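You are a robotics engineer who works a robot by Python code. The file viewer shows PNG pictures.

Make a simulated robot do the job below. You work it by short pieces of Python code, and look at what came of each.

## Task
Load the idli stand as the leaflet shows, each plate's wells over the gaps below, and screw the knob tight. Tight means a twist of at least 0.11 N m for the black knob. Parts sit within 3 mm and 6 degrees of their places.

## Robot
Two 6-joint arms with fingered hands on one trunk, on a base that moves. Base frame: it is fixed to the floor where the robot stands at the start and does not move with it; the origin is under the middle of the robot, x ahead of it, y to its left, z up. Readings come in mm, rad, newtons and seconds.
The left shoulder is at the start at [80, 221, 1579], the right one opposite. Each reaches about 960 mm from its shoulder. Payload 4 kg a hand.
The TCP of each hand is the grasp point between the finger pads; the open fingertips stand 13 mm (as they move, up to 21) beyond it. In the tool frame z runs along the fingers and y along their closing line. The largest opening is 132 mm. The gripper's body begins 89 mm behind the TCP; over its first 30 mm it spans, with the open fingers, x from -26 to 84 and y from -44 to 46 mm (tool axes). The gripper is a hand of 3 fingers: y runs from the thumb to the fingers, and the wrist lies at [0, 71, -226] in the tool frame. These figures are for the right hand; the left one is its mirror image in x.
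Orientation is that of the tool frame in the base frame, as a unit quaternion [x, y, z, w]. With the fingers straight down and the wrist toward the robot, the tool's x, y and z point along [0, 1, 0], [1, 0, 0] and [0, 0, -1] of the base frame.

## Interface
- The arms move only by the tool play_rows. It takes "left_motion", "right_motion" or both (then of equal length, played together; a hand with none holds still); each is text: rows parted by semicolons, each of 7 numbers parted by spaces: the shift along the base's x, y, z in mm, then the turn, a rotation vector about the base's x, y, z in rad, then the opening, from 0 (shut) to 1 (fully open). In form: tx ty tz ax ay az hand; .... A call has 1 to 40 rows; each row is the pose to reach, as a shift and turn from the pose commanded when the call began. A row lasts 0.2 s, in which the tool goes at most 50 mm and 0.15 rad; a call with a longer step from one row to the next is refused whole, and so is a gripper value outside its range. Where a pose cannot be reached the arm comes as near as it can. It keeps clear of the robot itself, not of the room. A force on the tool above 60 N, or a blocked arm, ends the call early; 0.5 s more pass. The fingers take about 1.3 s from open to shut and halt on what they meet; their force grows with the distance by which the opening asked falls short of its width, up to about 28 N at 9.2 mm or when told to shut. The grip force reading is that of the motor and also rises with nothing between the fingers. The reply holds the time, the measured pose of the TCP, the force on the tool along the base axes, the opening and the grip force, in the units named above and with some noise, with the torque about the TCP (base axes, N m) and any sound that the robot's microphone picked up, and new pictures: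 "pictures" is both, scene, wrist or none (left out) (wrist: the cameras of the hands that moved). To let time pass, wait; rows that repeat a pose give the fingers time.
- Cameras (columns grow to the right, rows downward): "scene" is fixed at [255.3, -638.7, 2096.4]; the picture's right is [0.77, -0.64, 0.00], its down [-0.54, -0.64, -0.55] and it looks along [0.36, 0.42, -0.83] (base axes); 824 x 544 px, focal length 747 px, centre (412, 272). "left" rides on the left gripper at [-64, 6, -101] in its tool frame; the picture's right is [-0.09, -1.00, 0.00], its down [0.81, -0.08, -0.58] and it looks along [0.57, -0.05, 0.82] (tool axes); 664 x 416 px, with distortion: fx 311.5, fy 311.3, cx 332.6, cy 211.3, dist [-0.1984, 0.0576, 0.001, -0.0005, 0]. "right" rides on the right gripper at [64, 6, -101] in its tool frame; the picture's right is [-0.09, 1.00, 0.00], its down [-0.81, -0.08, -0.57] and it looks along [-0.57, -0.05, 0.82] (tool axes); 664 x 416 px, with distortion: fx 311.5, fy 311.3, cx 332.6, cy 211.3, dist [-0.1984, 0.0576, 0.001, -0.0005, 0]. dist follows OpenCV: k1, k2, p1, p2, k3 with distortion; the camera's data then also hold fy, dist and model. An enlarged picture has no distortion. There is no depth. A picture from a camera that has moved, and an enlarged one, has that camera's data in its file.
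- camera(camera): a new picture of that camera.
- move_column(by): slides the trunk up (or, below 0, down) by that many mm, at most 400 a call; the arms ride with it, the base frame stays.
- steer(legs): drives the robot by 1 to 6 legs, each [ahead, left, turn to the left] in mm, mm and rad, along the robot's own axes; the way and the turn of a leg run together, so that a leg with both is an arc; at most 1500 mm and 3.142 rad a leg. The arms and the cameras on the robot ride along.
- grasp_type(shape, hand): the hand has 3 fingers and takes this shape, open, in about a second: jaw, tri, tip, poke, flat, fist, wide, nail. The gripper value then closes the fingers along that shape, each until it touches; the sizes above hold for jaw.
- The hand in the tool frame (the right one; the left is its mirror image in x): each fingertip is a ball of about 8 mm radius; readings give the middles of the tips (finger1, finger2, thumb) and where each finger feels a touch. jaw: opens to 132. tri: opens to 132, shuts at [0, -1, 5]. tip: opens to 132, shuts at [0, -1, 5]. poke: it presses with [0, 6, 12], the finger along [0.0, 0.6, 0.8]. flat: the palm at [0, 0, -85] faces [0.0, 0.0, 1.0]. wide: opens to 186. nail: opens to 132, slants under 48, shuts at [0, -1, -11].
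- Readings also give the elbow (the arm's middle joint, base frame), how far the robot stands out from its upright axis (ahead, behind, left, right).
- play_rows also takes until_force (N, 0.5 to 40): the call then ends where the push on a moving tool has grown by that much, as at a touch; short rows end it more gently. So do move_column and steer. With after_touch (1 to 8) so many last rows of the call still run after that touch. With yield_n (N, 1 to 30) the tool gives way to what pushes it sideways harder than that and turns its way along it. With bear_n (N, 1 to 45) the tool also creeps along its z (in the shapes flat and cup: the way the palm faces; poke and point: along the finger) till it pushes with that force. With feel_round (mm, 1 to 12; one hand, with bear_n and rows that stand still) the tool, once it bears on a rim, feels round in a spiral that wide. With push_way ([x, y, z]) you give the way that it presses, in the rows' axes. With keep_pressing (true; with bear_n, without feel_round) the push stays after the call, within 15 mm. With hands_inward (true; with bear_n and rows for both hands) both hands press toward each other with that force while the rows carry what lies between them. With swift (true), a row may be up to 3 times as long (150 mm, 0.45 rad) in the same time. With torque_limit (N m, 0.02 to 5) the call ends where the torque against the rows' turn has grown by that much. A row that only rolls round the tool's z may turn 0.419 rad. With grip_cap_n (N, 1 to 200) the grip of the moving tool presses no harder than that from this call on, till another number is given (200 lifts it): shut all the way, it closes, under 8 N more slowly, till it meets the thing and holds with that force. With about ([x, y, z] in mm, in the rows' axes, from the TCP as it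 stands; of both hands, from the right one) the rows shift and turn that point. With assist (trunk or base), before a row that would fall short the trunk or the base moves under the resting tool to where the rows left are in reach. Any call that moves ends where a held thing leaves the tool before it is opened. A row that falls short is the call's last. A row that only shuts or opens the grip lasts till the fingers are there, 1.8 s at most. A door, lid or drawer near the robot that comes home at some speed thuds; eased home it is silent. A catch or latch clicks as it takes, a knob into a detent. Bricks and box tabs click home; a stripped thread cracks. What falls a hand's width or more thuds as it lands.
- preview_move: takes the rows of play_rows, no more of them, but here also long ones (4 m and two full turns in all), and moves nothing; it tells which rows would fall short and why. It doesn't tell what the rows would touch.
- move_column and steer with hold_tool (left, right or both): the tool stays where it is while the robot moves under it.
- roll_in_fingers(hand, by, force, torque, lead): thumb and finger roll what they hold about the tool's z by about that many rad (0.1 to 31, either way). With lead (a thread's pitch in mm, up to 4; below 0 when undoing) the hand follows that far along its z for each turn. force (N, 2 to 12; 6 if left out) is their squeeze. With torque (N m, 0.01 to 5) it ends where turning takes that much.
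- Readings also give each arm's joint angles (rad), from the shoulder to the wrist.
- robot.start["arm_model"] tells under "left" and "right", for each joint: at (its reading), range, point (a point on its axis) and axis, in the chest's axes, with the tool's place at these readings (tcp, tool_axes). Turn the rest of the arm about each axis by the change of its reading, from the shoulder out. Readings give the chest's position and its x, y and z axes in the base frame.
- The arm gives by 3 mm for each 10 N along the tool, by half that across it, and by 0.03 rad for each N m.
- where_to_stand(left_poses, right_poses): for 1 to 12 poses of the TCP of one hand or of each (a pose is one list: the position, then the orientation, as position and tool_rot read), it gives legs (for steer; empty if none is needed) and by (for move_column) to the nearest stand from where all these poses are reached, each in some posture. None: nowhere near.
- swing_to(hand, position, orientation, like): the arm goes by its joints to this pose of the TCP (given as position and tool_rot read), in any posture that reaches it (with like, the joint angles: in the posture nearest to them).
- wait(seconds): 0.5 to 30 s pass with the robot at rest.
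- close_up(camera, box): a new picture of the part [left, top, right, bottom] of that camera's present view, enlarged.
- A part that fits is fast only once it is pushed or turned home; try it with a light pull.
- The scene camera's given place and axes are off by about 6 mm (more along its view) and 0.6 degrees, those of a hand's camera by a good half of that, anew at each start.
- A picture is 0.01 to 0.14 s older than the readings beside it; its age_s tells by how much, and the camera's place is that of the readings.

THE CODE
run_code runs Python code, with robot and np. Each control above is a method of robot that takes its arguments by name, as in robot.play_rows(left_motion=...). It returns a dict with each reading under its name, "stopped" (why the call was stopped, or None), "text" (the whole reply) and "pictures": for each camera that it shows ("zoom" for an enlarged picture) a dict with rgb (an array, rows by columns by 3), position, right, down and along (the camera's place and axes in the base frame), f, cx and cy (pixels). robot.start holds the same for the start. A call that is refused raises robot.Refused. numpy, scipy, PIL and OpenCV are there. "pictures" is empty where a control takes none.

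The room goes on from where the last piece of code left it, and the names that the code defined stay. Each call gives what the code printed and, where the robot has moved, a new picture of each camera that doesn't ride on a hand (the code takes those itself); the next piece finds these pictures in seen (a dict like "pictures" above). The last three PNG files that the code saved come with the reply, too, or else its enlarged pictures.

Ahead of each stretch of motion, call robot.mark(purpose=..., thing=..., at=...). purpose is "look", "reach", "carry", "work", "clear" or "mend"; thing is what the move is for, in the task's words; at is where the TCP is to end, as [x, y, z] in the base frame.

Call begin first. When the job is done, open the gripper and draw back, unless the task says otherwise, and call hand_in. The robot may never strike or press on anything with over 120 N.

Request:
begin()

```text
The code runs in /workdir/runs/start0.
time_s: 0.0
left_position: [666.7, 147.8, 1057.0]
left_tool_rot: [0.707, 0.707, -0.001, 0.0]
left_wrist_force: [-0.3, -0.5, 0.0]
left_torque: [0.01, 0.01, -0.02]
left_opening: 132.1
left_grip_force: 0.1
left_shape: jaw
left_fingertips: [[-12.2, 73.7, 5.2], [11.9, 74.2, 4.4], [-0.5, -74.7, 4.8]]
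left_joint angles: [-0.11, 0.986, 0.0, 0.34, 0.079, -2.019, 0.119]
left_elbow: [410.9, 187.3, 1404.4]
right_position: [608.5, -338.2, 985.2]
right_tool_rot: [0.707, 0.707, -0.001, 0.0]
right_wrist_force: [0.6, -0.5, 0.0]
right_torque: [0.0, 0.02, -0.05]
right_opening: 131.9
right_grip_force: 0.0
right_shape: jaw
right_fingertips: [[11.1, 74.1, 5.1], [-12.8, 73.7, 5.2], [-0.2, -75.0, 4.7]]
right_joint angles: [0.194, 0.74, 0.0, 0.604, -0.138, -2.026, -0.209]
right_elbow: [354.2, -274.1, 1328.5]
trunk travel left (down, up): [-832.0, 8.0]
robot x, y, heading: [1.7, -3.9, 0.001]
stands out: [796.0, 290.0, 299.0, 384.0]
chest position: [5.2, -0.5, 1578.3]
chest axes: [[1.0, 0.0, -0.0039], [0.0, 1.0, 0.0005], [0.0039, -0.0005, 1.0]]
at 0 s; pictures: scene
```

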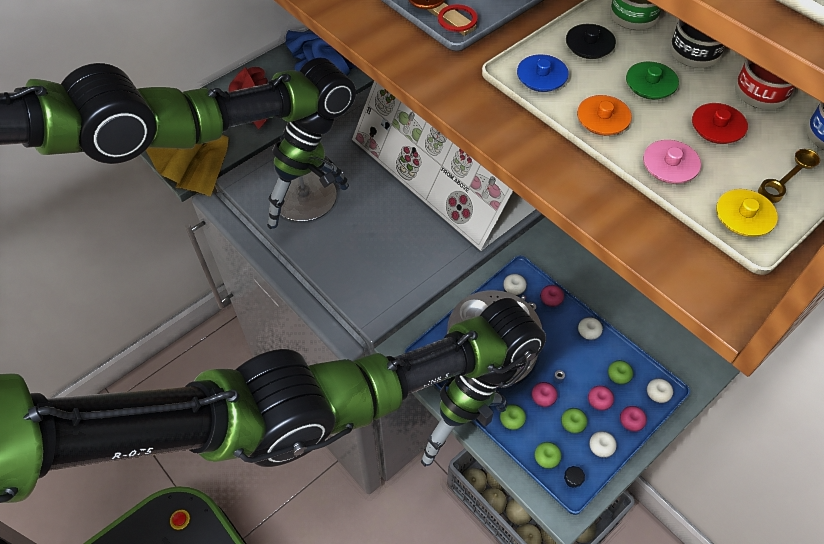

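```python
import json, cv2
from PIL import Image
print(robot.start.keys())
print(json.dumps(robot.start['arm_model'],default=str)[:3000])
def save(p,name):
    Image.fromarray(p['rgb'].astype('uint8')).save(name)
r=robot.close_up(camera='scene',box=[340,70,540,260]); save(r['pictures']['zoom'],'a.png')
for c in ['left','right']:
    r=robot.camera(camera=c); p=r['pictures'][c]; save(p,c+'.png')
    print({k:v for k,v in p.items() if k!='rgb'})
```

```text
dict_keys(['stopped', 'text', 'time_s', 'left_position', 'left_tool_rot', 'left_wrist_force', 'left_torque', 'left_opening', 'left_grip_force', 'left_shape', 'left_fingertips', 'left_joint angles', 'left_elbow', 'right_position', 'right_tool_rot', 'right_wrist_force', 'right_torque', 'right_opening', 'right_grip_force', 'right_shape', 'right_fingertips', 'right_joint angles', 'right_elbow', 'trunk travel left (down, up)', 'robot x, y, heading', 'stands out', 'chest position', 'chest axes', 'pictures', 'arm_model'])
{"left": {"at": [-0.10978, 0.98698, 0.0, 0.33999, 0.07784, -2.01882, 0.11798], "range": [[-1.8675, 1.8675], [-1.15192, 2.16421], [0.0, 0.0], [0.03491, 2.56563], [-2.86234, 2.86234], [-2.00713, 2.00713], [-3.00197, 3.00197]], "point": [[73.4, 221.7, 103.9], [73.8, 221.7, 0.3], [167.4, 211.4, -61.3], [406.3, 185.0, -173.4], [503.0, 174.4, -236.3], [727.5, 149.6, -291.5], [682.9, 149.6, -345.4]], "axis": [[-0.0039, 0.0005, 1.0], [-0.1095, -0.994, 0.0001], [0.0, 0.0, 0.0], [-0.1095, -0.994, 0.0001], [-0.9655, 0.1064, 0.2376], [-0.0908, -0.993, 0.0756], [0.6382, 0.0003, 0.7699]], "slides": [false, false, false, false, false, false, false], "tcp": [658.2, 149.5, -517.6], "tool_axes": [[0.0002, 1.0, -0.0005], [1.0, -0.0002, 0.006], [0.006, -0.0005, -1.0]]}, "right": {"at": [0.19356, 0.73985, 0.0, 0.60371, -0.13753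, -2.02615, -0.20996], "range": [[-1.8675, 1.8675], [-1.15192, 2.16421], [0.0, 0.0], [0.03491, 2.56563], [-2.86234, 2.86234], [-2.00713, 2.00713], [-3.00197, 3.00197]], "point": [[73.4, -219.9, 104.2], [73.8, -220.0, 0.6], [148.6, -234.6, -82.2], [350.4, -274.1, -249.7], [446.9, -293.0, -311.0], [669.4, -336.6, -362.5], [624.8, -336.6, -416.4]], "axis": [[0.0039, -0.0005, -1.0], [-0.1923, -0.9813, -0.0002], [0.0, 0.0, 0.0], [-0.1923, -0.9813, -0.0002], [0.957, -0.1875, -0.2215], [-0.1607, -0.9779, 0.1334], [-0.6378, -0.0002, -0.7702]], "slides": [false, false, false, false, false, false, false], "tcp": [600.2, -336.7, -588.5], "tool_axes": [[0.0001, 1.0, -0.0004], [1.0, -0.0001, 0.0065], [0.0065, -0.0004, -1.0]]}}
{'position': array([ 673.8,   82.7, 1157.9]), 'right': array([-9.956e-01, -9.330e-02,  4.000e-04]), 'down': array([-0.0759,  0.814 ,  0.5757]), 'along': array([-0.0541,  0.5732, -0.8177]), 'f': 311.5, 'cx': 332.6, 'cy': 211.3, 'fy': 311.3, 'dist': array([-0.1984,  0.0576,  0.001 , -0.0005,  0.    ]), 'model': 'radial', 'age_s': 0.11}
{'position': array([ 612.9, -273.8, 1085.1]), 'right': array([ 0.9956, -0.0936, -0.0024]), 'down': array([-0.0753, -0.8151,  0.5745]), 'along': array([-0.0557, -0.5717, -0.8186]), 'f': 311.5, 'cx': 332.6, 'cy': 211.3, 'fy': 311.3, 'dist': array([-0.1984,  0.0576,  0.001 , -0.0005,  0.    ]), 'model': 'radial', 'age_s': 0.096}
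at 0 s; pictures: a.png, left.png, right.png
```

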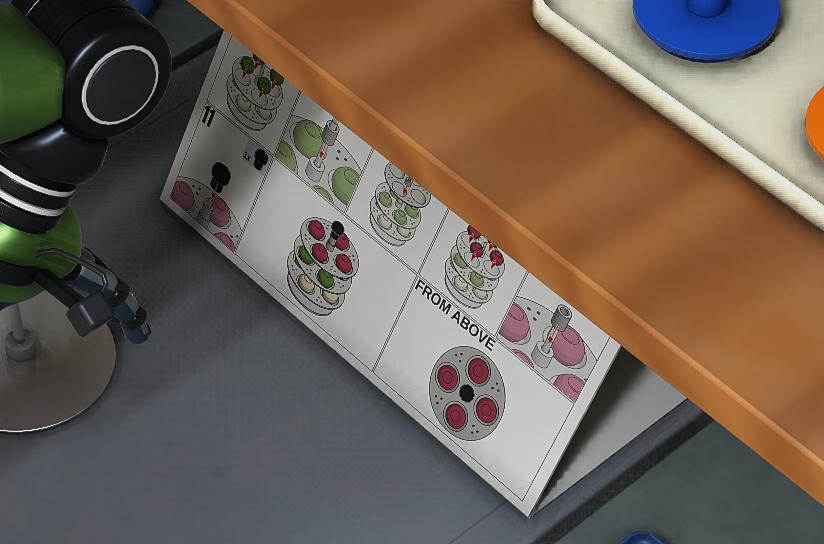

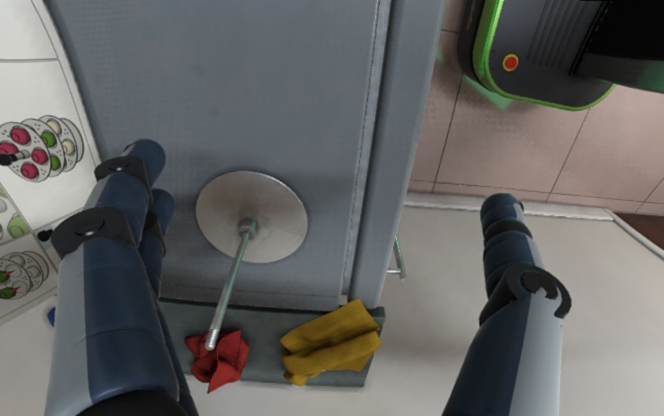

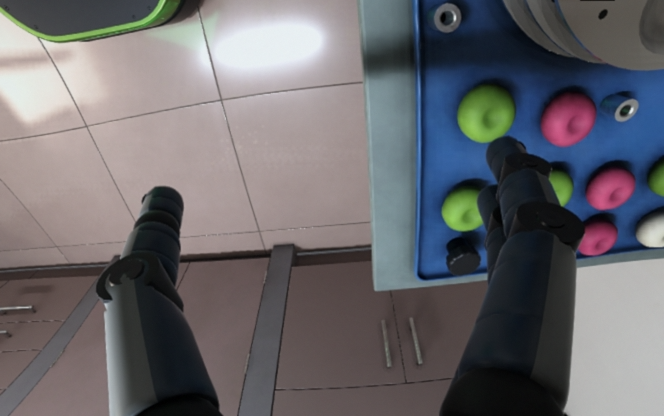

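```python
S0=robot.camera(camera='scene')['pictures']['scene']
print({k:v for k,v in S0.items() if k!='rgb'})
L0=robot.camera(camera='left')['pictures']['left']
R0=robot.camera(camera='right')['pictures']['right']
Z1=robot.close_up(camera='scene',box=[400,240,700,520])['pictures']['zoom']; save(Z1,'a.png')
print({k:v for k,v in Z1.items() if k!='rgb'}, Z1['rgb'].shape)
Z2=robot.close_up(camera='scene',box=[240,130,380,240])['pictures']['zoom']; save(Z2,'b.png')
Z3=robot.close_up(camera='left',box=[0,60,200,330])['pictures']['zoom']; save(Z3,'c.png')
```

```text
{'position': array([ 255.3, -638.7, 2096.4]), 'right': array([ 0.765, -0.644,  0.   ]), 'down': array([-0.5365, -0.6372, -0.5533]), 'along': array([ 0.3563,  0.4233, -0.833 ]), 'f': 747.3, 'cx': 412.0, 'cy': 272.0, 'age_s': 0.106}
{'position': array([ 255.3, -638.7, 2096.4]), 'right': array([ 0.765, -0.644,  0.   ]), 'down': array([-0.5365, -0.6372, -0.5533]), 'along': array([ 0.3563,  0.4233, -0.833 ]), 'f': 1451.9, 'cx': 143.9, 'cy': 62.2, 'age_s': 0.106} (544, 824, 3)
at 0 s; pictures: a.png, b.png, c.png
```

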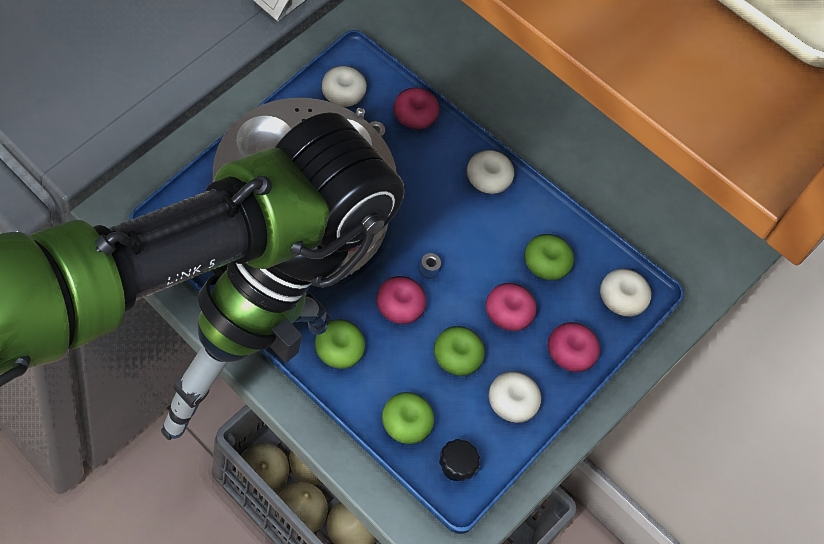

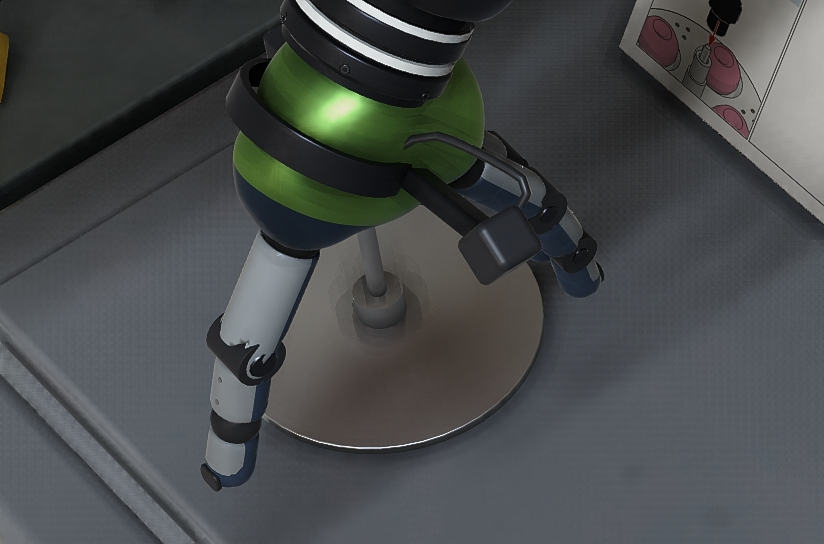

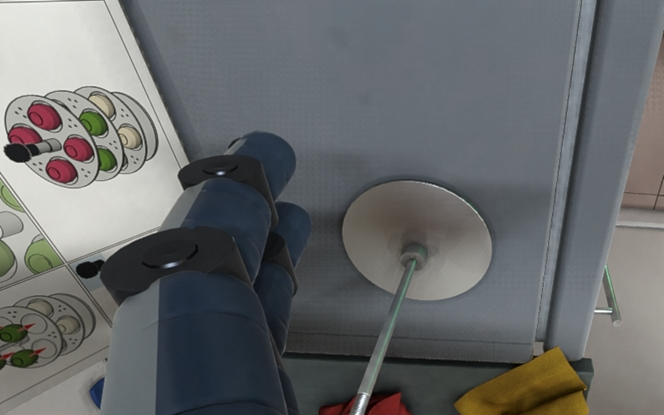

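```python
from scipy.spatial.transform import Rotation as Rot
from scipy.optimize import least_squares
np.set_printoptions(precision=3,suppress=True)
def ray(p,u,v):
    if 'dist' in p and p.get('dist') is not None:
        K=np.array([[p['f'],0,p['cx']],[0,p.get('fy',p['f']),p['cy']],[0,0,1]])
        xy=cv2.undistortPointsIter(np.array([[[u,v]]],float),K,np.array(p['dist']),None,None,(cv2.TERM_CRITERIA_COUNT|cv2.TERM_CRITERIA_EPS,100,1e-9))[0,0]
    else:
        xy=np.array([(u-p['cx'])/p['f'],(v-p['cy'])/p.get('fy',p['f'])])
    d=xy[0]*np.array(p['right'])+xy[1]*np.array(p['down'])+np.array(p['along'])
    return np.array(p['position'],float),d/np.linalg.norm(d)
def onz(p,u,v,z):
    o,d=ray(p,u,v); return o+d*(z-o[2])/d[2]
def proj(p,P):
    P=np.atleast_2d(P)-np.array(p['position'])
    x=P@np.array(p['right']);y=P@np.array(p['down']);z=P@np.array(p['along'])
    x=x/z;y=y/z
    if 'dist' in p and p.get('dist') is not None:
        k1,k2,p1,p2,k3=p['dist'];r2=x*x+y*y;s=1+k1*r2+k2*r2**2+k3*r2**3
        x,y=x*s+2*p1*x*y+p2*(r2+2*x*x),y*s+p1*(r2+2*y*y)+2*p2*x*y
    return np.stack([x*p['f']+p['cx'],y*p.get('fy',p['f'])+p['cy']],-1).squeeze()
def tri(*obs):
    A=np.zeros((3,3));b=np.zeros(3);rs=[]
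    for p,u,v in obs:
        o,d=ray(p,u,v);M=np.eye(3)-np.outer(d,d);A+=M;b+=M@o;rs.append((o,M))
    X=np.linalg.solve(A,b)
    return X,[round(float(np.linalg.norm(M@(X-o))),1) for o,M in rs]
print('hub top',tri((Z2,378,290),(L0,247,228)))
print('spacer',tri((Z1,431,261),(R0,626,110)))
print('green',tri((Z1,340,342),(R0,486,113)))
print('pink',tri((Z1,402,298),(R0,569,118)))
print('knob',tri((Z1,460,458),(R0,463,262)))
print('green2',tri((Z1,408,416),(R0,464,208)))
print('leaf knob',tri((S0,340+338/4.12*1.0,70),(L0,8,160)) if 0 else '')
ZL=robot.close_up(camera='left',box=[170,150,330,370])['pictures']['zoom']; save(ZL,'a.png')
ZR=robot.close_up(camera='right',box=[410,0,664,160])['pictures']['zoom']; save(ZR,'b.png')
Z4=robot.close_up(camera='scene',box=[340,70,540,260])['pictures']['zoom']
print({k:v for k,v in ZL.items() if k!='rgb'})
```

```text
hub top (array([758.019, 332.24 , 838.387]), [9.8, 9.8])
spacer (array([ 848.901, -352.479,  858.231]), [2.5, 2.5])
green (array([ 729.474, -354.607,  846.602]), [0.3, 0.3])
pink (array([ 804.517, -360.118,  850.008]), [2.1, 2.1])
knob (array([ 725.23 , -502.029,  865.832]), [1.0, 1.0])
green2 (array([ 722.617, -444.858,  851.395]), [1.7, 1.7])
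leaf knob 
{'position': array([ 673.8,   82.7, 1157.9]), 'right': array([-0.996, -0.093,  0.   ]), 'down': array([-0.076,  0.814,  0.576]), 'along': array([-0.054,  0.573, -0.818]), 'f': 532.6, 'cx': 489.2, 'cy': 112.1, 'age_s': 0.11}
at 0 s; pictures: a.png, b.png
```

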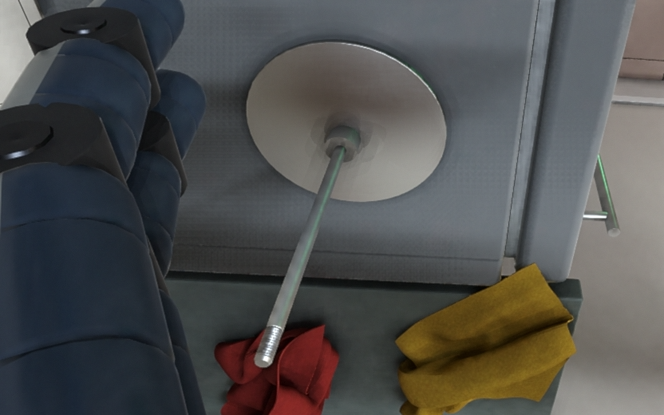

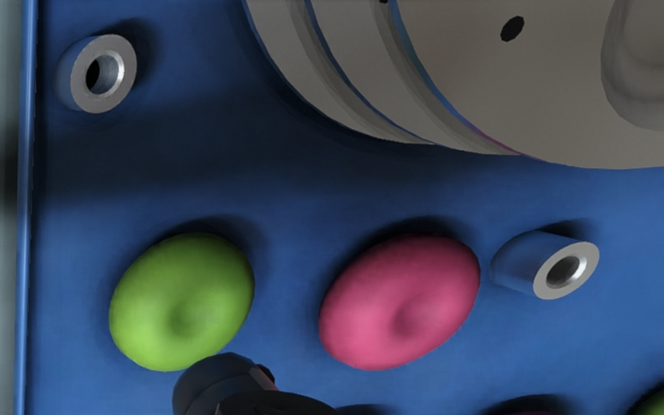

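```python
for n,(u,v) in dict(leafBL=(351,143),leafBR=(481,250),cnt_front1=(192,196),cnt_front2=(372,352),cnt_front3=(575,543),cnt_right_back=(742,372),left_end1=(142,152),left_end2=(200,88),tray1=(523,257),tray2=(690,390),tray3=(575,514),tray4=(407,352),stand=(305,195)).items():
    print(n,onz(S0,u,v,830))
for n,(u,v) in dict(wall1=(60,395),wall2=(215,305),cab=(370,493),wallR1=(640,490),wallR2=(700,540),base=(240,540),base2=(180,488)).items():
    print(n,onz(S0,u,v,0),onz(S0,u,v,250))
idl=dict(w1=(344,85),p1=(417,107),w2=(491,171),g1=(549,256),w3=(625,292),p2=(511,306),p3=(574,346),p4=(402,299),g2=(340,343),g3=(460,350),w4=(515,396),g4=(408,417))
for n,(u,v) in idl.items(): print(n,onz(Z1,u,v,848))
# stand base circle
for (u,v) in [(246,110),(447,132),(335,41),(362,202)]: print(onz(ZL,u,v,833))
for z in (830,):
    print(onz(Z2,378,450,z+3),onz(Z2,543,315,z+3))
print('L0 edges',onz(L0,408,190,830),onz(L0,441,2,830),onz(L0,365,386,830),onz(L0,180,375,830))
print('R0 edges',onz(R0,374,290,830),onz(R0,359,2,830),onz(R0,660,258,830))
for z in (1300,1400,1500): print('shelf',z,onz(S0,278,0,z),onz(S0,747,374,z))
```

```text
leafBL [918.932 367.331 830.   ]
leafBR [941.799 -45.442 830.   ]
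cnt_front1 [557.99  466.227 830.   ]
cnt_front2 [621.381 -85.777 830.   ]
cnt_front3 [ 657.899 -575.287  830.   ]
cnt_right_back [1124.183 -563.795  830.   ]
left_end1 [537.893 651.773 830.   ]
left_end2 [748.536 747.875 830.   ]
tray1 [ 995.974 -114.149  830.   ]
tray2 [1020.575 -524.339  830.   ]
tray3 [ 692.488 -543.004  830.   ]
tray4 [ 672.235 -128.588  830.   ]
stand [748.232 309.75  830.   ]
wall1 [ 45.809 771.873   0.   ] [ 70.791 603.659 250.   ]
wall2 [575.451 742.539   0.   ] [537.273 577.823 250.   ]
cab [580.595 -68.539   0.   ] [ 541.803 -136.532  250.   ]
wallR1 [1168.556 -552.402    0.   ] [1059.648 -562.693  250.   ]
wallR2 [1187.658 -747.247    0.   ] [1076.473 -734.302  250.   ]
base [230.552  58.474   0.   ] [233.504 -24.666 250.   ]
base2 [178.732 288.29    0.   ] [187.863 177.744 250.   ]
w1 [ 927.649 -157.342  848.   ]
p1 [ 965.566 -223.821  848.   ]
w2 [ 967.657 -322.351  848.   ]
g1 [ 941.043 -420.42   848.   ]
w3 [ 967.088 -490.814  848.   ]
p2 [ 875.025 -431.773  848.   ]
p3 [ 889.413 -495.477  848.   ]
p4 [ 802.655 -361.645  848.   ]
g2 [ 727.913 -355.71   848.   ]
g3 [ 806.884 -431.069  848.   ]
w4 [ 812.391 -492.824  848.   ]
g4 [ 725.088 -444.718  848.   ]
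[832.582 325.376 833.   ]
[682.757 332.023 833.   ]
[762.511 261.206 833.   ]
[750.837 413.128 833.   ]
[702.496 251.967 833.   ] [801.78  266.267 833.   ]
L0 edges [561.752 271.525 830.   ] [572.281  60.795 830.   ] [527.676 812.098 830.   ] [976.231 831.864 830.   ]
R0 edges [ 635.495 -575.366  830.   ] [ 632.106 -268.591  830.   ] [1036.903 -570.673  830.   ]
shelf 1300 [ 777.817  333.081 1300.   ] [ 804.051 -596.944 1300.   ]
shelf 1400 [ 712.207  211.059 1400.   ] [ 735.147 -602.187 1400.   ]
shelf 1500 [ 646.598   89.037 1500.   ] [ 666.243 -607.43  1500.   ]
at 0 s; pictures: none, as the robot has not moved
```

```python
AM=robot.start['arm_model']
def fk_chest(side,q):
    m=AM[side]; R=np.eye(3); t=np.zeros(3); pts=[]
    for i in range(7):
        a=np.array(m['axis'][i],float); p=np.array(m['point'][i],float)
        pts.append(R@p+t)
        if np.linalg.norm(a)<.5: continue
        Ri=Rot.from_rotvec(a/np.linalg.norm(a)*(q[i]-m['at'][i])).as_matrix()
        t=R@(p-Ri@p)+t; R=R@Ri
    return R@np.array(m['tcp'])+t, R@np.array(m['tool_axes']).T, np.array(pts)
def fk(side,q,chest):
    p,R,pts=fk_chest(side,q); c=np.array(chest); return p+c,R,pts+c
IDX=[0,1,3,4,5,6]
def ik(side,P,R,chest,q0):
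    m=AM[side]; rg=np.array(m['range'])[IDX]
    def f(x):
        q=np.zeros(7);q[IDX]=x
        p,Rr,_=fk(side,q,chest)
        return np.r_[(p-P),200*Rot.from_matrix(Rr@R.T).as_rotvec()]
    x0=np.clip(np.array(q0,float)[IDX],rg[:,0]+1e-3,rg[:,1]-1e-3)
    s=least_squares(f,x0,bounds=(rg[:,0],rg[:,1]),max_nfev=60)
    q=np.zeros(7);q[IDX]=s.x
    return q,np.linalg.norm(s.fun)
RD=np.array([[0,1,0],[1,0,0],[0,0,-1.]]).T
def Rz(d): return Rot.from_euler('z',d,degrees=True).as_matrix()
def Rx(d): return Rot.from_euler('x',d,degrees=True).as_matrix()
def Ry(d): return Rot.from_euler('y',d,degrees=True).as_matrix()
def ori(yaw,tx=0,ty=0): return Rz(yaw)@RD@Rx(tx)@Ry(ty)
qR=np.array(robot.start['right_joint angles']);qL=np.array(robot.start['left_joint angles'])
ch=np.array(robot.start['chest position'])
print(fk('right',qR,ch)[0],fk('left',qL,ch)[0])
for chest in ([205,0,1350],[205,-40,1300]):
  print('chest',chest)
  for name,P in dict(far=[967,-490,845],near=[728,-355,845],w1=[928,-157,845],standlo=[755,335,870],standhi=[755,335,1030]).items():
    q=qR.copy()
    out=[]
    for yaw in (0,30,60,90,120,150,180,210):
        q,e=ik('right',np.array(P),ori(yaw),chest,q)
        out.append(f"{yaw}:{e:.0f}({q[3]:.1f},{q[4]:.1f},{q[5]:.1f},{q[6]:.1f})")
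    print(name,' '.join(out))
    q=qR.copy();out=[]
    for yaw in (0,-30,-60,-90,-120,-150,-180):
        q,e=ik('right',np.array(P),ori(yaw),chest,q)
        out.append(f"{yaw}:{e:.0f}({q[3]:.1f},{q[4]:.1f},{q[5]:.1f},{q[6]:.1f})")
    print(name,' '.join(out))
```

```text
[ 605.545 -337.669  989.952] [ 662.815  148.752 1060.147]
chest [205, 0, 1350]
far 0:87(0.2,-0.2,-1.7,-0.3) 30:75(0.2,-0.5,-1.5,-0.8) 60:56(0.2,-0.7,-1.3,-1.1) 90:34(0.2,-0.8,-1.1,-1.6) 120:14(0.2,-0.6,-0.8,-2.1) 150:3(0.2,-0.2,-0.6,-2.9) 180:70(0.0,-0.3,-0.4,-3.0) 210:146(0.0,-0.7,-0.2,-3.0)
far 0:87(0.2,-0.2,-1.7,-0.3) -30:89(0.2,0.1,-1.7,0.1) -60:81(0.2,0.4,-1.6,0.6) -90:64(0.2,0.6,-1.4,1.0) -120:43(0.2,0.7,-1.2,1.4) -150:22(0.2,0.7,-0.9,1.8) -180:7(0.2,0.4,-0.7,2.5)
near 0:75(0.0,-0.2,-2.0,-0.3) 30:83(0.0,-0.5,-2.0,-0.7) 60:101(0.0,-0.7,-1.8,-1.1) 90:123(0.0,-0.7,-1.6,-1.5) 120:146(0.0,-0.7,-1.3,-2.0) 150:162(0.0,-0.3,-1.1,-2.7) 180:176(0.0,-0.2,-1.0,-3.0) 210:222(0.0,-0.4,-0.9,-3.0)
near 0:75(0.0,-0.2,-2.0,-0.3) -30:75(0.0,0.1,-2.0,0.2) -60:81(0.0,0.4,-2.0,0.7) -90:98(0.0,0.6,-1.8,1.1) -120:121(0.0,0.7,-1.6,1.5) -150:144(0.0,0.7,-1.3,1.9) -180:161(0.0,0.3,-1.1,2.6)
w1 0:35(0.2,0.1,-1.9,0.1) 30:32(0.2,-0.3,-1.8,-0.4) 60:19(0.2,-0.5,-1.7,-0.8) 90:0(0.1,-0.7,-1.4,-1.2) 120:22(0.0,-0.8,-1.1,-1.6) 150:42(0.0,-0.6,-0.9,-2.1) 180:53(0.0,-0.1,-0.7,-3.0) 210:98(0.0,-0.3,-0.6,-3.0)
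w1 0:35(0.2,0.1,-1.9,0.1) -30:28(0.2,0.4,-1.8,0.6) -60:12(0.2,0.6,-1.6,1.0) -90:7(0.0,0.7,-1.3,1.3) -120:30(0.0,0.7,-1.0,1.8) -150:48(0.0,0.5,-0.8,2.4) -180:60(0.0,0.2,-0.7,3.0)
standlo 0:65(0.2,0.5,-1.6,0.7) 30:76(0.2,0.2,-1.7,0.3) 60:78(0.2,-0.1,-1.8,-0.2) 90:69(0.2,-0.4,-1.7,-0.6) 120:52(0.2,-0.6,-1.5,-1.0) 150:30(0.2,-0.7,-1.2,-1.4) 180:8(0.2,-0.7,-1.0,-1.9) 210:4(0.0,-0.4,-0.6,-2.5)
standlo 0:65(0.2,0.5,-1.6,0.7) -30:46(0.2,0.7,-1.4,1.2) -60:23(0.2,0.7,-1.1,1.6) -90:3(0.2,0.6,-0.9,2.1) -120:6(0.0,0.3,-0.6,2.8) -150:67(0.0,0.3,-0.5,3.0) -180:147(0.0,0.6,-0.3,3.0)
standhi 0:41(0.2,0.5,-1.9,0.9) 30:54(0.2,0.2,-2.0,0.4) 60:56(0.2,-0.1,-2.0,-0.2) 90:46(0.2,-0.4,-1.9,-0.7) 120:27(0.2,-0.6,-1.7,-1.2) 150:4(0.2,-0.7,-1.5,-1.6) 180:16(0.0,-0.6,-1.1,-2.0) 210:31(0.0,-0.3,-0.9,-2.7)
standhi 0:41(0.2,0.5,-1.9,0.9) -30:21(0.2,0.7,-1.7,1.3) -60:1(0.0,0.7,-1.3,1.7) -90:22(0.0,0.6,-1.1,2.2) -120:33(0.0,0.2,-0.9,2.9) -150:87(0.0,0.2,-0.9,3.0) -180:176(0.0,0.4,-0.8,3.0)
chest [205, -40, 1300]
far 0:68(0.2,-0.2,-1.8,-0.3) 30:57(0.2,-0.5,-1.7,-0.8) 60:37(0.2,-0.7,-1.5,-1.2) 90:15(0.2,-0.7,-1.2,-1.6) 120:4(0.0,-0.7,-0.9,-2.0) 150:16(0.0,-0.2,-0.6,-2.8) 180:69(0.0,-0.3,-0.6,-3.0) 210:151(0.0,-0.6,-0.4,-3.0)
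far 0:68(0.2,-0.2,-1.8,-0.3) -30:69(0.2,0.1,-1.8,0.2) -60:60(0.2,0.4,-1.7,0.7) -90:42(0.2,0.6,-1.5,1.1) -120:20(0.2,0.7,-1.3,1.5) -150:0(0.0,0.7,-0.9,1.9) -180:14(0.0,0.4,-0.7,2.6)
near 0:109(0.0,-0.1,-2.0,-0.2) 30:105(0.0,-0.4,-2.0,-0.7) 60:118(0.0,-0.6,-1.9,-1.1) 90:140(0.0,-0.7,-1.7,-1.5) 120:163(0.0,-0.7,-1.5,-2.0) 150:180(0.0,-0.3,-1.2,-2.6) 180:192(0.0,-0.2,-1.2,-3.0) 210:233(0.0,-0.4,-1.1,-3.0)
near 0:109(0.0,-0.1,-2.0,-0.2) -30:108(0.0,0.2,-2.0,0.4) -60:106(0.0,0.5,-2.0,0.8) -90:122(0.0,0.7,-1.9,1.2) -120:145(0.0,0.7,-1.7,1.6) -150:167(0.0,0.6,-1.4,2.1) -180:182(0.0,0.2,-1.2,2.8)
w1 0:27(0.2,0.1,-2.0,0.2) 30:25(0.2,-0.2,-1.9,-0.3) 60:13(0.2,-0.5,-1.8,-0.8) 90:5(0.0,-0.7,-1.5,-1.2) 120:28(0.0,-0.7,-1.3,-1.6) 150:50(0.0,-0.6,-1.0,-2.1) 180:61(0.0,-0.2,-0.8,-2.9) 210:99(0.0,-0.3,-0.8,-3.0)
w1 0:27(0.2,0.1,-2.0,0.2) -30:19(0.2,0.4,-1.9,0.6) -60:2(0.2,0.6,-1.7,1.1) -90:19(0.0,0.7,-1.4,1.4) -120:42(0.0,0.7,-1.1,1.9) -150:58(0.0,0.4,-0.9,2.5) -180:75(0.0,0.2,-0.8,3.0)
standlo 0:74(0.2,0.5,-1.6,0.8) 30:86(0.2,0.2,-1.8,0.3) 60:88(0.2,-0.1,-1.8,-0.1) 90:80(0.2,-0.4,-1.7,-0.6) 120:63(0.2,-0.6,-1.5,-1.0) 150:41(0.2,-0.7,-1.3,-1.4) 180:19(0.2,-0.7,-1.0,-1.9) 210:4(0.2,-0.4,-0.8,-2.5)
standlo 0:74(0.2,0.5,-1.6,0.8) -30:54(0.2,0.7,-1.4,1.2) -60:31(0.2,0.7,-1.1,1.6) -90:11(0.2,0.6,-0.9,2.1) -120:1(0.2,0.2,-0.7,2.9) -150:75(0.0,0.3,-0.5,3.0) -180:158(0.0,0.6,-0.4,3.0)
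standhi 0:57(0.2,0.5,-1.9,0.9) 30:70(0.2,0.3,-2.0,0.4) 60:73(0.2,-0.1,-2.0,-0.2) 90:64(0.2,-0.4,-1.9,-0.7) 120:46(0.2,-0.6,-1.7,-1.2) 150:23(0.2,-0.7,-1.5,-1.6) 180:0(0.2,-0.6,-1.2,-2.1) 210:13(0.0,-0.3,-1.0,-2.6)
standhi 0:57(0.2,0.5,-1.9,0.9) -30:36(0.2,0.7,-1.6,1.4) -60:13(0.2,0.7,-1.4,1.8) -90:6(0.0,0.5,-1.1,2.3) -120:16(0.0,0.1,-0.9,2.9) -150:89(0.0,0.2,-0.9,3.0) -180:183(0.0,0.4,-0.8,3.0)
at 0 s; pictures: none, as the robot has not moved
```

```python
def ik(side,P,R,chest,q0):
    m=AM[side]; rg=np.array(m['range'])[IDX].copy(); rg[2,0]=0.2
    def f(x):
        q=np.zeros(7);q[IDX]=x
        p,Rr,_=fk(side,q,chest)
        return np.r_[(p-P),200*Rot.from_matrix(Rr@R.T).as_rotvec()]
    q0=np.array(q0,float).copy(); q0[3]=max(q0[3],0.5)
    x0=np.clip(q0[IDX],rg[:,0]+1e-3,rg[:,1]-1e-3)
    s=least_squares(f,x0,bounds=(rg[:,0],rg[:,1]),max_nfev=60)
    q=np.zeros(7);q[IDX]=s.x
    return q,np.linalg.norm(s.fun)
def sweep(side,P,chest,tx=0,ty=0,q0=None):
    res={}
    for yaws in (range(0,211,30),range(0,-211,-30)):
        q=(qR if side=='right' else qL).copy()
        for yaw in yaws:
            q,e=ik(side,np.array(P,float),ori(yaw,tx,ty),chest,q)
            res[yaw]=(e,q)
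    return res
for chest in ([230,120,1450],[230,120,1350],[260,60,1420]):
  print('chest',chest)
  for name,P in dict(far=[967,-490,845],near=[728,-355,845],w1=[928,-157,845],plate=[800,-220,880],standlo=[755,335,870],standhi=[755,335,1030]).items():
    res=sweep('right',P,chest)
    print(name,' '.join(f"{y}:{res[y][0]:.0f}" for y in sorted(res)))
```

```text
chest [230, 120, 1450]
far -210:60 -180:66 -150:82 -120:101 -90:119 -60:132 -30:136 0:132 30:119 60:100 90:81 120:66 150:61 180:103 210:82
near -210:14 -180:0 -150:0 -120:0 -90:0 -60:17 -30:21 0:15 30:0 60:0 90:0 120:0 150:20 180:109 210:186
w1 -210:88 -180:0 -150:0 -120:0 -90:14 -60:33 -30:45 0:48 30:42 60:27 90:7 120:0 150:0 180:31 210:109
plate -210:69 -180:0 -150:0 -120:0 -90:0 -60:16 -30:30 0:29 30:20 60:0 90:0 120:0 150:0 180:61 210:150
standlo -210:0 -180:137 -150:60 -120:0 -90:0 -60:0 -30:13 0:30 30:39 60:39 90:29 120:12 150:0 180:0 210:0
standhi -210:266 -180:171 -150:71 -120:0 -90:0 -60:0 -30:0 0:9 30:20 60:19 90:10 120:0 150:0 180:0 210:0
chest [230, 120, 1350]
far -210:26 -180:31 -150:48 -120:69 -90:89 -60:103 -30:108 0:103 30:89 60:69 90:47 120:30 150:27 180:100 210:173
near -210:19 -180:0 -150:0 -120:0 -90:37 -60:67 -30:69 0:67 30:33 60:0 90:0 120:0 150:26 180:120 210:207
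w1 -210:101 -180:4 -150:0 -120:0 -90:0 -60:3 -30:16 0:20 30:13 60:0 90:0 120:0 150:0 180:38 210:134
plate -210:77 -180:0 -150:0 -120:0 -90:12 -60:72 -30:77 0:78 30:72 60:18 90:0 120:0 150:0 180:68 210:164
standlo -210:249 -180:165 -150:68 -120:0 -90:0 -60:0 -30:0 0:3 30:13 60:12 90:2 120:0 150:0 180:0 210:0
standhi -210:257 -180:168 -150:73 -120:0 -90:0 -60:0 -30:30 0:42 30:74 60:73 90:40 120:27 150:0 180:0 210:0
chest [260, 60, 1420]
far -210:19 -180:15 -150:31 -120:52 -90:72 -60:86 -30:92 0:88 30:75 60:56 90:34 120:17 150:9 180:84 210:154
near -210:29 -180:0 -150:0 -120:0 -90:6 -60:72 -30:67 0:70 30:20 60:0 90:0 120:0 150:7 180:95 210:175
w1 -210:111 -180:19 -150:0 -120:0 -90:0 -60:1 -30:15 0:20 30:15 60:1 90:0 120:0 150:0 180:17 210:109
plate -210:90 -180:0 -150:0 -120:0 -90:0 -60:38 -30:66 0:66 30:69 60:10 90:0 120:0 150:0 180:43 210:133
standlo -210:0 -180:154 -150:79 -120:0 -90:0 -60:0 -30:14 0:32 30:43 60:45 90:37 120:20 150:0 180:0 210:0
standhi -210:290 -180:191 -150:91 -120:0 -90:0 -60:0 -30:0 0:1 30:22 60:28 90:2 120:0 150:0 180:0 210:0
at 0 s; pictures: none, as the robot has not moved
```

```python
CAM={'left':dict(p=np.array([-64,6,-101.]),right=np.array([-0.09,-1,0]),down=np.array([0.81,-0.08,-0.58]),along=np.array([0.57,-0.05,0.82])),
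     'right':dict(p=np.array([64,6,-101.]),right=np.array([-0.09,1,0]),down=np.array([-0.81,-0.08,-0.57]),along=np.array([-0.57,-0.05,0.82]))}
def camat(side,P,R):
    c=CAM[side]; return dict(position=P+R@c['p'],right=R@c['right'],down=R@c['down'],along=R@c['along'],f=311.5,fy=311.3,cx=332.6,cy=211.3,dist=np.array([-0.1984,0.0576,0.001,-0.0005,0]))
chF=np.array([265,40,1380.])
dch=chF-ch
for P in ([600,480,1020],[620,520,1000],[560,450,1050]):
  for yaw in (-105,-120,-135,-150):
    for tx,ty in ((0,20),(0,35),(-15,25),(15,25)):
        R=ori(yaw,tx,ty); q=qL.copy()
        for a in np.linspace(0,1,5):
            q,e=ik('left',np.array(P,float),ori(yaw*a,tx*a,ty*a),chF,q)
        if e<1:
            c=camat('left',np.array(P,float),R); c0=camat('left',np.array(P,float)-dch,R)
            print(P,yaw,tx,ty,q.round(1),'elb',fk('left',q,chF)[2][3].round(),'cam',c['position'].round(),proj(c,[[755,335,830],[755,335,1000]]).round().tolist(),'leaf',proj(c0,[[920,367,830],[1030,-45,1050],[1010,367,1050]]).round().tolist())
```

```text
[600, 480, 1020] -105 0 20 [ 0.8 -0.2  0.   2.6 -0.1 -1.6 -2.5] elb [ 327.  248. 1004.] cam [ 507.  499. 1093.] [[244.0, 159.0], [210.0, 291.0]] leaf [[349.0, 214.0], [210.0, 308.0], [354.0, 306.0]]
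[600, 480, 1020] -105 0 35 [ 1.  -0.3  0.   2.6  0.2 -1.4 -2.5] elb [ 305.  206. 1009.] cam [ 492.  503. 1066.] [[245.0, 102.0], [218.0, 241.0]] leaf [[355.0, 145.0], [219.0, 236.0], [357.0, 236.0]]
[600, 480, 1020] -105 -15 25 [ 0.9 -0.   0.   2.4  0.1 -1.9 -2.5] elb [ 356.  283. 1004.] cam [ 506.  517. 1084.] [[289.0, 131.0], [226.0, 251.0]] leaf [[388.0, 205.0], [235.0, 263.0], [370.0, 296.0]]
[600, 480, 1020] -120 0 20 [ 0.9 -0.1  0.   2.5  0.2 -1.7 -2.8] elb [ 337.  257. 1003.] cam [ 515.  522. 1093.] [[286.0, 172.0], [267.0, 303.0]] leaf [[408.0, 210.0], [285.0, 320.0], [425.0, 303.0]]
[600, 480, 1020] -120 0 35 [ 1.1 -0.2  0.   2.5  0.5 -1.5 -2.8] elb [ 326.  234. 1005.] cam [ 501.  530. 1066.] [[290.0, 114.0], [272.0, 250.0]] leaf [[415.0, 142.0], [291.0, 246.0], [426.0, 236.0]]
[600, 480, 1020] -120 -15 25 [ 1.   0.   0.   2.4  0.3 -1.9 -2.7] elb [ 367.  301. 1007.] cam [ 518.  540. 1084.] [[328.0, 153.0], [277.0, 274.0]] leaf [[448.0, 215.0], [303.0, 292.0], [441.0, 311.0]]
[600, 480, 1020] -135 0 20 [ 1.  -0.1  0.   2.5  0.4 -1.7 -3. ] elb [ 349.  273. 1004.] cam [ 529.  543. 1093.] [[329.0, 179.0], [323.0, 309.0]] leaf [[467.0, 196.0], [360.0, 324.0], [499.0, 292.0]]
[600, 480, 1020] -135 0 35 [ 1.1 -0.1  0.   2.4  0.7 -1.7 -3. ] elb [ 343.  268. 1003.] cam [ 518.  554. 1066.] [[334.0, 121.0], [326.0, 255.0]] leaf [[476.0, 132.0], [362.0, 251.0], [499.0, 230.0]]
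[600, 480, 1020] -135 -15 25 [ 1.   0.1  0.   2.3  0.4 -1.9 -2.9] elb [ 379.  320. 1010.] cam [ 537.  559. 1084.] [[368.0, 168.0], [328.0, 293.0]] leaf [[512.0, 216.0], [373.0, 314.0], [519.0, 320.0]]
[620, 520, 1000] -105 0 20 [ 0.8 -0.1  0.   2.4 -0.1 -1.6 -2.6] elb [ 345.  267. 1003.] cam [ 527.  539. 1073.] [[204.0, 163.0], [156.0, 303.0]] leaf [[332.0, 217.0], [193.0, 312.0], [336.0, 312.0]]
[620, 520, 1000] -105 0 35 [ 1.  -0.2  0.   2.4  0.2 -1.4 -2.6] elb [ 324.  235. 1005.] cam [ 512.  543. 1046.] [[204.0, 108.0], [168.0, 255.0]] leaf [[338.0, 148.0], [203.0, 241.0], [340.0, 241.0]]
[620, 520, 1000] -105 -15 25 [ 1.   0.   0.   2.3  0.2 -1.8 -2.5] elb [ 370.  304. 1007.] cam [ 526.  557. 1064.] [[250.0, 128.0], [176.0, 250.0]] leaf [[371.0, 204.0], [219.0, 263.0], [352.0, 297.0]]
[620, 520, 1000] -105 15 25 [ 0.8 -0.3  0.   2.5 -0.1 -1.2 -2.6] elb [ 291.  209. 1010.] cam [ 517.  524. 1061.] [[162.0, 172.0], [156.0, 328.0]] leaf [[296.0, 192.0], [181.0, 319.0], [321.0, 283.0]]
[620, 520, 1000] -120 0 20 [ 0.9 -0.   0.   2.4  0.2 -1.6 -2.8] elb [ 353.  278. 1004.] cam [ 535.  562. 1073.] [[249.0, 183.0], [219.0, 319.0]] leaf [[391.0, 215.0], [270.0, 325.0], [408.0, 311.0]]
[620, 520, 1000] -120 0 35 [ 1.1 -0.1  0.   2.3  0.5 -1.5 -2.8] elb [ 341.  262. 1003.] cam [ 521.  570. 1046.] [[251.0, 126.0], [228.0, 265.0]] leaf [[398.0, 148.0], [276.0, 251.0], [409.0, 242.0]]
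[620, 520, 1000] -120 -15 25 [ 1.   0.1  0.   2.2  0.3 -1.8 -2.7] elb [ 380.  322. 1011.] cam [ 538.  580. 1064.] [[289.0, 156.0], [229.0, 278.0]] leaf [[429.0, 216.0], [287.0, 293.0], [422.0, 314.0]]
[620, 520, 1000] -120 15 25 [ 1.  -0.2  0.   2.4  0.3 -1.2 -2.9] elb [ 309.  216. 1007.] cam [ 522.  551. 1061.] [[212.0, 181.0], [221.0, 326.0]] leaf [[353.0, 178.0], [259.0, 311.0], [388.0, 266.0]]
[620, 520, 1000] -135 -15 25 [ 1.   0.2  0.   2.1  0.4 -1.9 -2.9] elb [ 391.  341. 1016.] cam [ 557.  599. 1064.] [[331.0, 176.0], [283.0, 301.0]] leaf [[492.0, 220.0], [357.0, 317.0], [498.0, 325.0]]
[560, 450, 1050] -135 0 35 [ 1.2 -0.1  0.   2.5  0.8 -1.8 -2.9] elb [ 336.  250. 1004.] cam [ 478.  524. 1096.] [[372.0, 109.0], [371.0, 233.0]] leaf [[491.0, 127.0], [378.0, 243.0], [513.0, 220.0]]
at 0 s; pictures: none, as the robot has not moved
```

```python
from scipy.spatial.transform import Slerp
from scipy.interpolate import PchipInterpolator
ST=dict(robot.start)
def upd(r):
    for k,v in r.items():
        if k not in('pictures',): ST[k]=v
    return r
def pose(side):
    return np.array(ST[side+'_position'],float),Rot.from_quat(ST[side+'_tool_rot']).as_matrix()
GRIP={'left':1.0,'right':1.0}
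def mkrows(side,wps,step=42,astep=0.13,start=None,ease=True):
    """wps: list of (P,R,grip); smooth path through them"""
    P0,R0=start if start is not None else pose(side)
    Ps=[P0]+[np.array(w[0],float) for w in wps]; Rs=[R0]+[w[1] for w in wps]; G=[GRIP[side]]+[w[2] for w in wps]
    s=[0]
    for i in range(1,len(Ps)):
        s.append(s[-1]+max(np.linalg.norm(Ps[i]-Ps[i-1])/step,Rot.from_matrix(Rs[i]@Rs[i-1].T).magnitude()/astep,0.3))
    s=np.array(s); f=PchipInterpolator(s,np.array(Ps),axis=0) if len(s)>2 else (lambda t:np.array([np.interp(t,s,np.array(Ps)[:,k]) for k in range(3)]).T)
    sl=Slerp(s,Rot.from_matrix(np.array(Rs)))
    tt=np.linspace(0,s[-1],800); PP=f(tt); RR=sl(tt)
    d=np.maximum(np.linalg.norm(np.diff(PP,axis=0),axis=1)/step,(RR[1:]*RR[:-1].inv()).magnitude()/astep)+1e-6
    c=np.r_[0,np.cumsum(d)]; T=c[-1]
    if ease and T>2.5:
        n=int(np.ceil(T+1.0)); w=np.ones(n); w[0]=.55; w[-1]=.45
    else:
        n=max(1,int(np.ceil(T))); w=np.ones(n)
    u=np.cumsum(w)/w.sum()*T
    t=np.clip(np.interp(u,c,tt),0,s[-1])
    PP=f(t); RR=sl(t); g=np.interp(t,s,G)
    rows=np.c_[PP-P0,(RR*Rot.from_matrix(R0).inv()).as_rotvec(),g]
    return rows
def txt(rows): return '; '.join(' '.join(f'{x:.4f}' for x in r) for r in np.atleast_2d(rows))
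def play(side,rows,**kw):
    rows=np.atleast_2d(rows)
    r=upd(robot.play_rows(**{side+'_motion':txt(rows)},**kw)); GRIP[side]=float(rows[-1][6])
    return r
def prev(side,rows):
    r=robot.preview_move(**{side+'_motion':txt(rows)}); print(r['text']); return r
def rep(side,r=None):
    r=r or ST
    print('stopped:',r.get('stopped'),'| pos',np.round(r[side+'_position'],1),'F',r[side+'_wrist_force'],'T',r[side+'_torque'],'open',r[side+'_opening'],'grip',r[side+'_grip_force'],'q',np.round(r[side+'_joint angles'],2),'chest',r['chest position'])
r=robot.camera(camera='left'); print(r.keys(), r['text'])
rows=mkrows('left',[([500,300,1130],ori(-55,0,22),1),([345,455,1215],ori(-110,0,25),1)])
print(len(rows)); prev('left',rows)
```

```text
dict_keys(['stopped', 'text', 'taken', 'pictures']) taken
17
left hand would fall short: row 1, 2, 3, 4, 5, 6, 7, 8, 9, 10, 11, 12, 13, 14, 15, 16, 17 (row 1: joint 5 at its end (1 is at the shoulder); short by 15.0 mm and 0.052 rad; another posture of the arm reaches the last pose; with assist the robot looks for a place from which the rows are in reach)
left fingertips at the last pose, as now bent (base frame): [[307.0, 390.0, 1207.0], [327.0, 383.0, 1217.0], [368.0, 526.0, 1213.0]]
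at 0 s; pictures: scene
```

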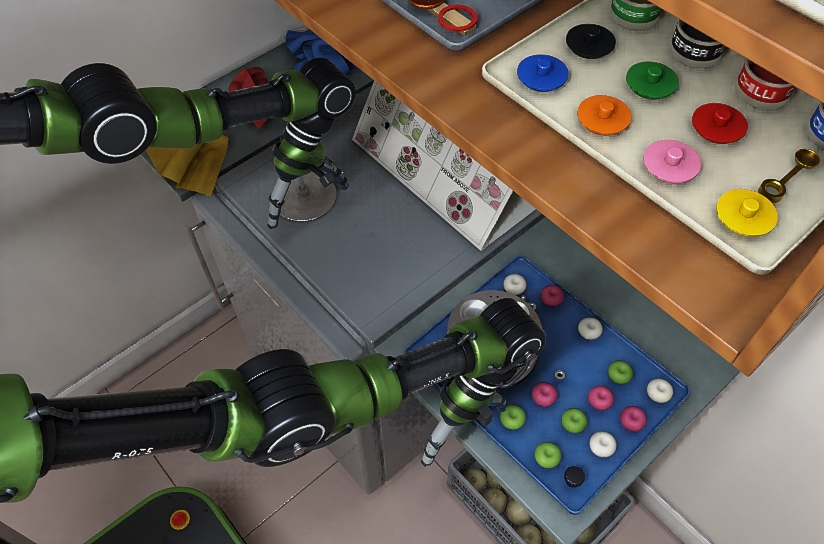

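```python
def chestpos(): return np.array(ST['chest position'],float)+np.array([3,-0.5,-4.5])
def curq(side): return np.array(ST[side+'_joint angles'],float)
q=qL.copy(); Pt=np.array([345,455,1215.])
for a in np.linspace(0,1,6): q,e=ik('left',Pt,ori(-110*a,0,25*a),chestpos(),q)
print(q,e); qT=q
wps=[]
for a in np.linspace(0,1,7)[1:]:
    qq=qL+(qT-qL)*a; qq[5]+=0.12*np.sin(np.pi*a)
    p,R,pts=fk('left',qq,chestpos()); wps.append((p,R,1)); print(p.round(),R[:,2],pts[5].round(),pts[3].round())
rows=mkrows('left',wps); print(len(rows)); prev('left',rows)
```

```text
[ 0.933 -0.137  0.     2.518  0.125 -1.588 -2.639] 5.963039105260311e-13
[ 717.  210. 1050.] [ 0.297 -0.276 -0.914] [ 716.  261. 1281.] [ 378.  239. 1341.]
[ 719.  285. 1074.] [ 0.488 -0.437 -0.755] [ 657.  360. 1290.] [ 323.  279. 1290.]
[ 668.  357. 1108.] [ 0.558 -0.509 -0.655] [ 567.  432. 1309.] [ 257.  296. 1249.]
[ 577.  412. 1142.] [ 0.547 -0.497 -0.673] [ 457.  468. 1337.] [ 188.  290. 1219.]
[ 464.  444. 1174.] [ 0.493 -0.38  -0.783] [ 340.  465. 1374.] [ 125.  260. 1202.]
[ 345.  455. 1215.] [ 0.397 -0.145 -0.906] [ 231.  421. 1419.] [  75.  210. 1197.]
21
every row is in reach
left fingertips at the last pose, as now bent (base frame): [[307.0, 390.0, 1207.0], [327.0, 383.0, 1217.0], [368.0, 526.0, 1213.0]]
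at 0 s; pictures: scene
```

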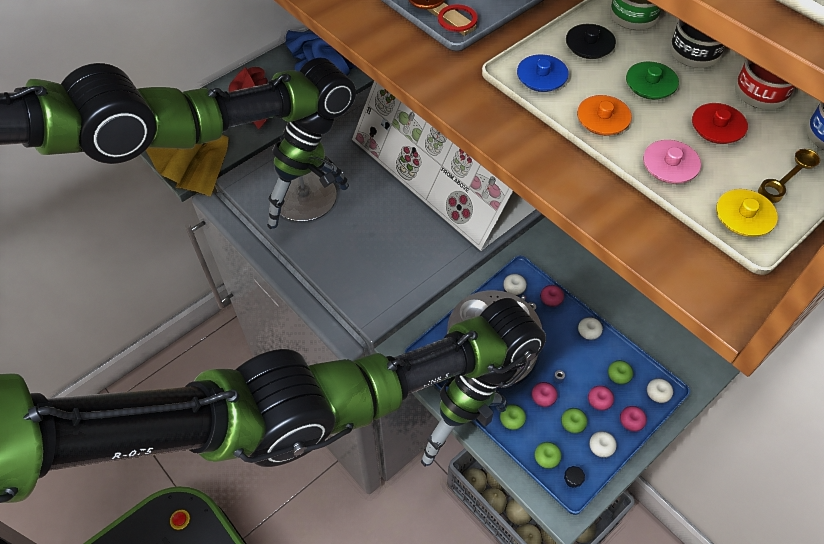

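```python
for z in (980,1000,1010,1020): print(z,onz(ZL,262,360,z))
w2=[(p+np.array(d),R,g) for (p,R,g),d in zip(wps,[(-25,0,8),(-45,0,15),(-35,0,15),(-15,0,10),(0,0,5),(0,0,0)])]
rows=mkrows('left',w2); r=prev('left',rows)
if 'every row' in r['text']:
    robot.mark(purpose='look',thing='leaflet',at=[345,455,1215])
    r=play('left',rows,pictures='wrist'); rep('left',r)
    L1=r['pictures']['left']; save(L1,'a.png')
```

```text
980 [782.266 403.58  980.   ]
1000 [ 770.072  367.506 1000.   ]
1010 [ 763.975  349.469 1010.   ]
1020 [ 757.878  331.432 1020.   ]
left hand would fall short: row 1, 2, 3, 4, 5, 6, 7, 8, 9, 10, 11, 12, 13, 14, 15, 16, 17, 18, 19, 20, 21 (row 1: joint 5 at its end (1 is at the shoulder); short by 6.0 mm and 0.052 rad; another posture of the arm reaches the last pose; with assist the robot looks for a place from which the rows are in reach)
left fingertips at the last pose, as now bent (base frame): [[307.0, 390.0, 1207.0], [327.0, 383.0, 1217.0], [368.0, 526.0, 1213.0]]
at 0 s; pictures: scene
```

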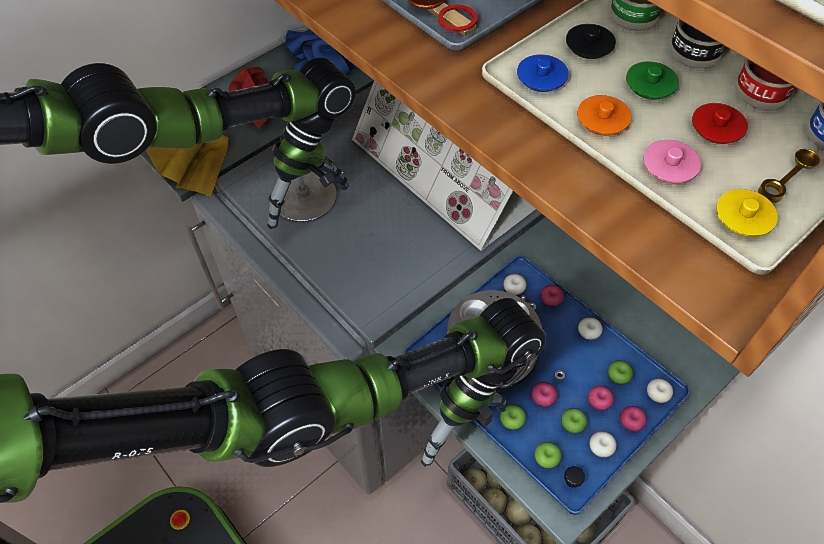

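```python
def rows2poses(side,rows,start=None):
    P0,R0=start if start is not None else pose(side)
    return [(P0+r[:3],Rot.from_rotvec(r[3:6]).as_matrix()@R0) for r in rows]
w2=[(p+np.array(d),R,g) for (p,R,g),d in zip(wps,[(0,0,0),(-15,0,10),(-15,0,10),(-5,0,5),(0,0,0),(0,0,0)])]
rows=mkrows('left',w2); r=prev('left',rows)
dm=min(np.linalg.norm(P+R@np.array(t)-np.array([757,333,1020])) for P,R in rows2poses('left',rows) for t in ([12,74,5],[-12,74,5],[0,-75,4]))
print(dm)
if 'every row' in r['text'] and dm>60:
    robot.mark(purpose='look',thing='leaflet',at=[345,455,1215])
    r=play('left',rows,pictures='wrist'); rep('left',r)
    L1=r['pictures']['left']; save(L1,'a.png')
```

```text
every row is in reach
left fingertips at the last pose, as now bent (base frame): [[307.0, 390.0, 1207.0], [327.0, 383.0, 1217.0], [368.0, 526.0, 1213.0]]
104.94726240637539
stopped: None | pos [ 341.8  456.9 1216.5] F [0.7, 0.0, -0.8] T [-0.02, -0.03, 0.02] open 132.1 grip 0.0 q [ 0.96 -0.15  0.    2.52  0.15 -1.58 -2.65] chest [3.2, -1.2, 1579.5]
at 5 s; pictures: scene, a.png
```

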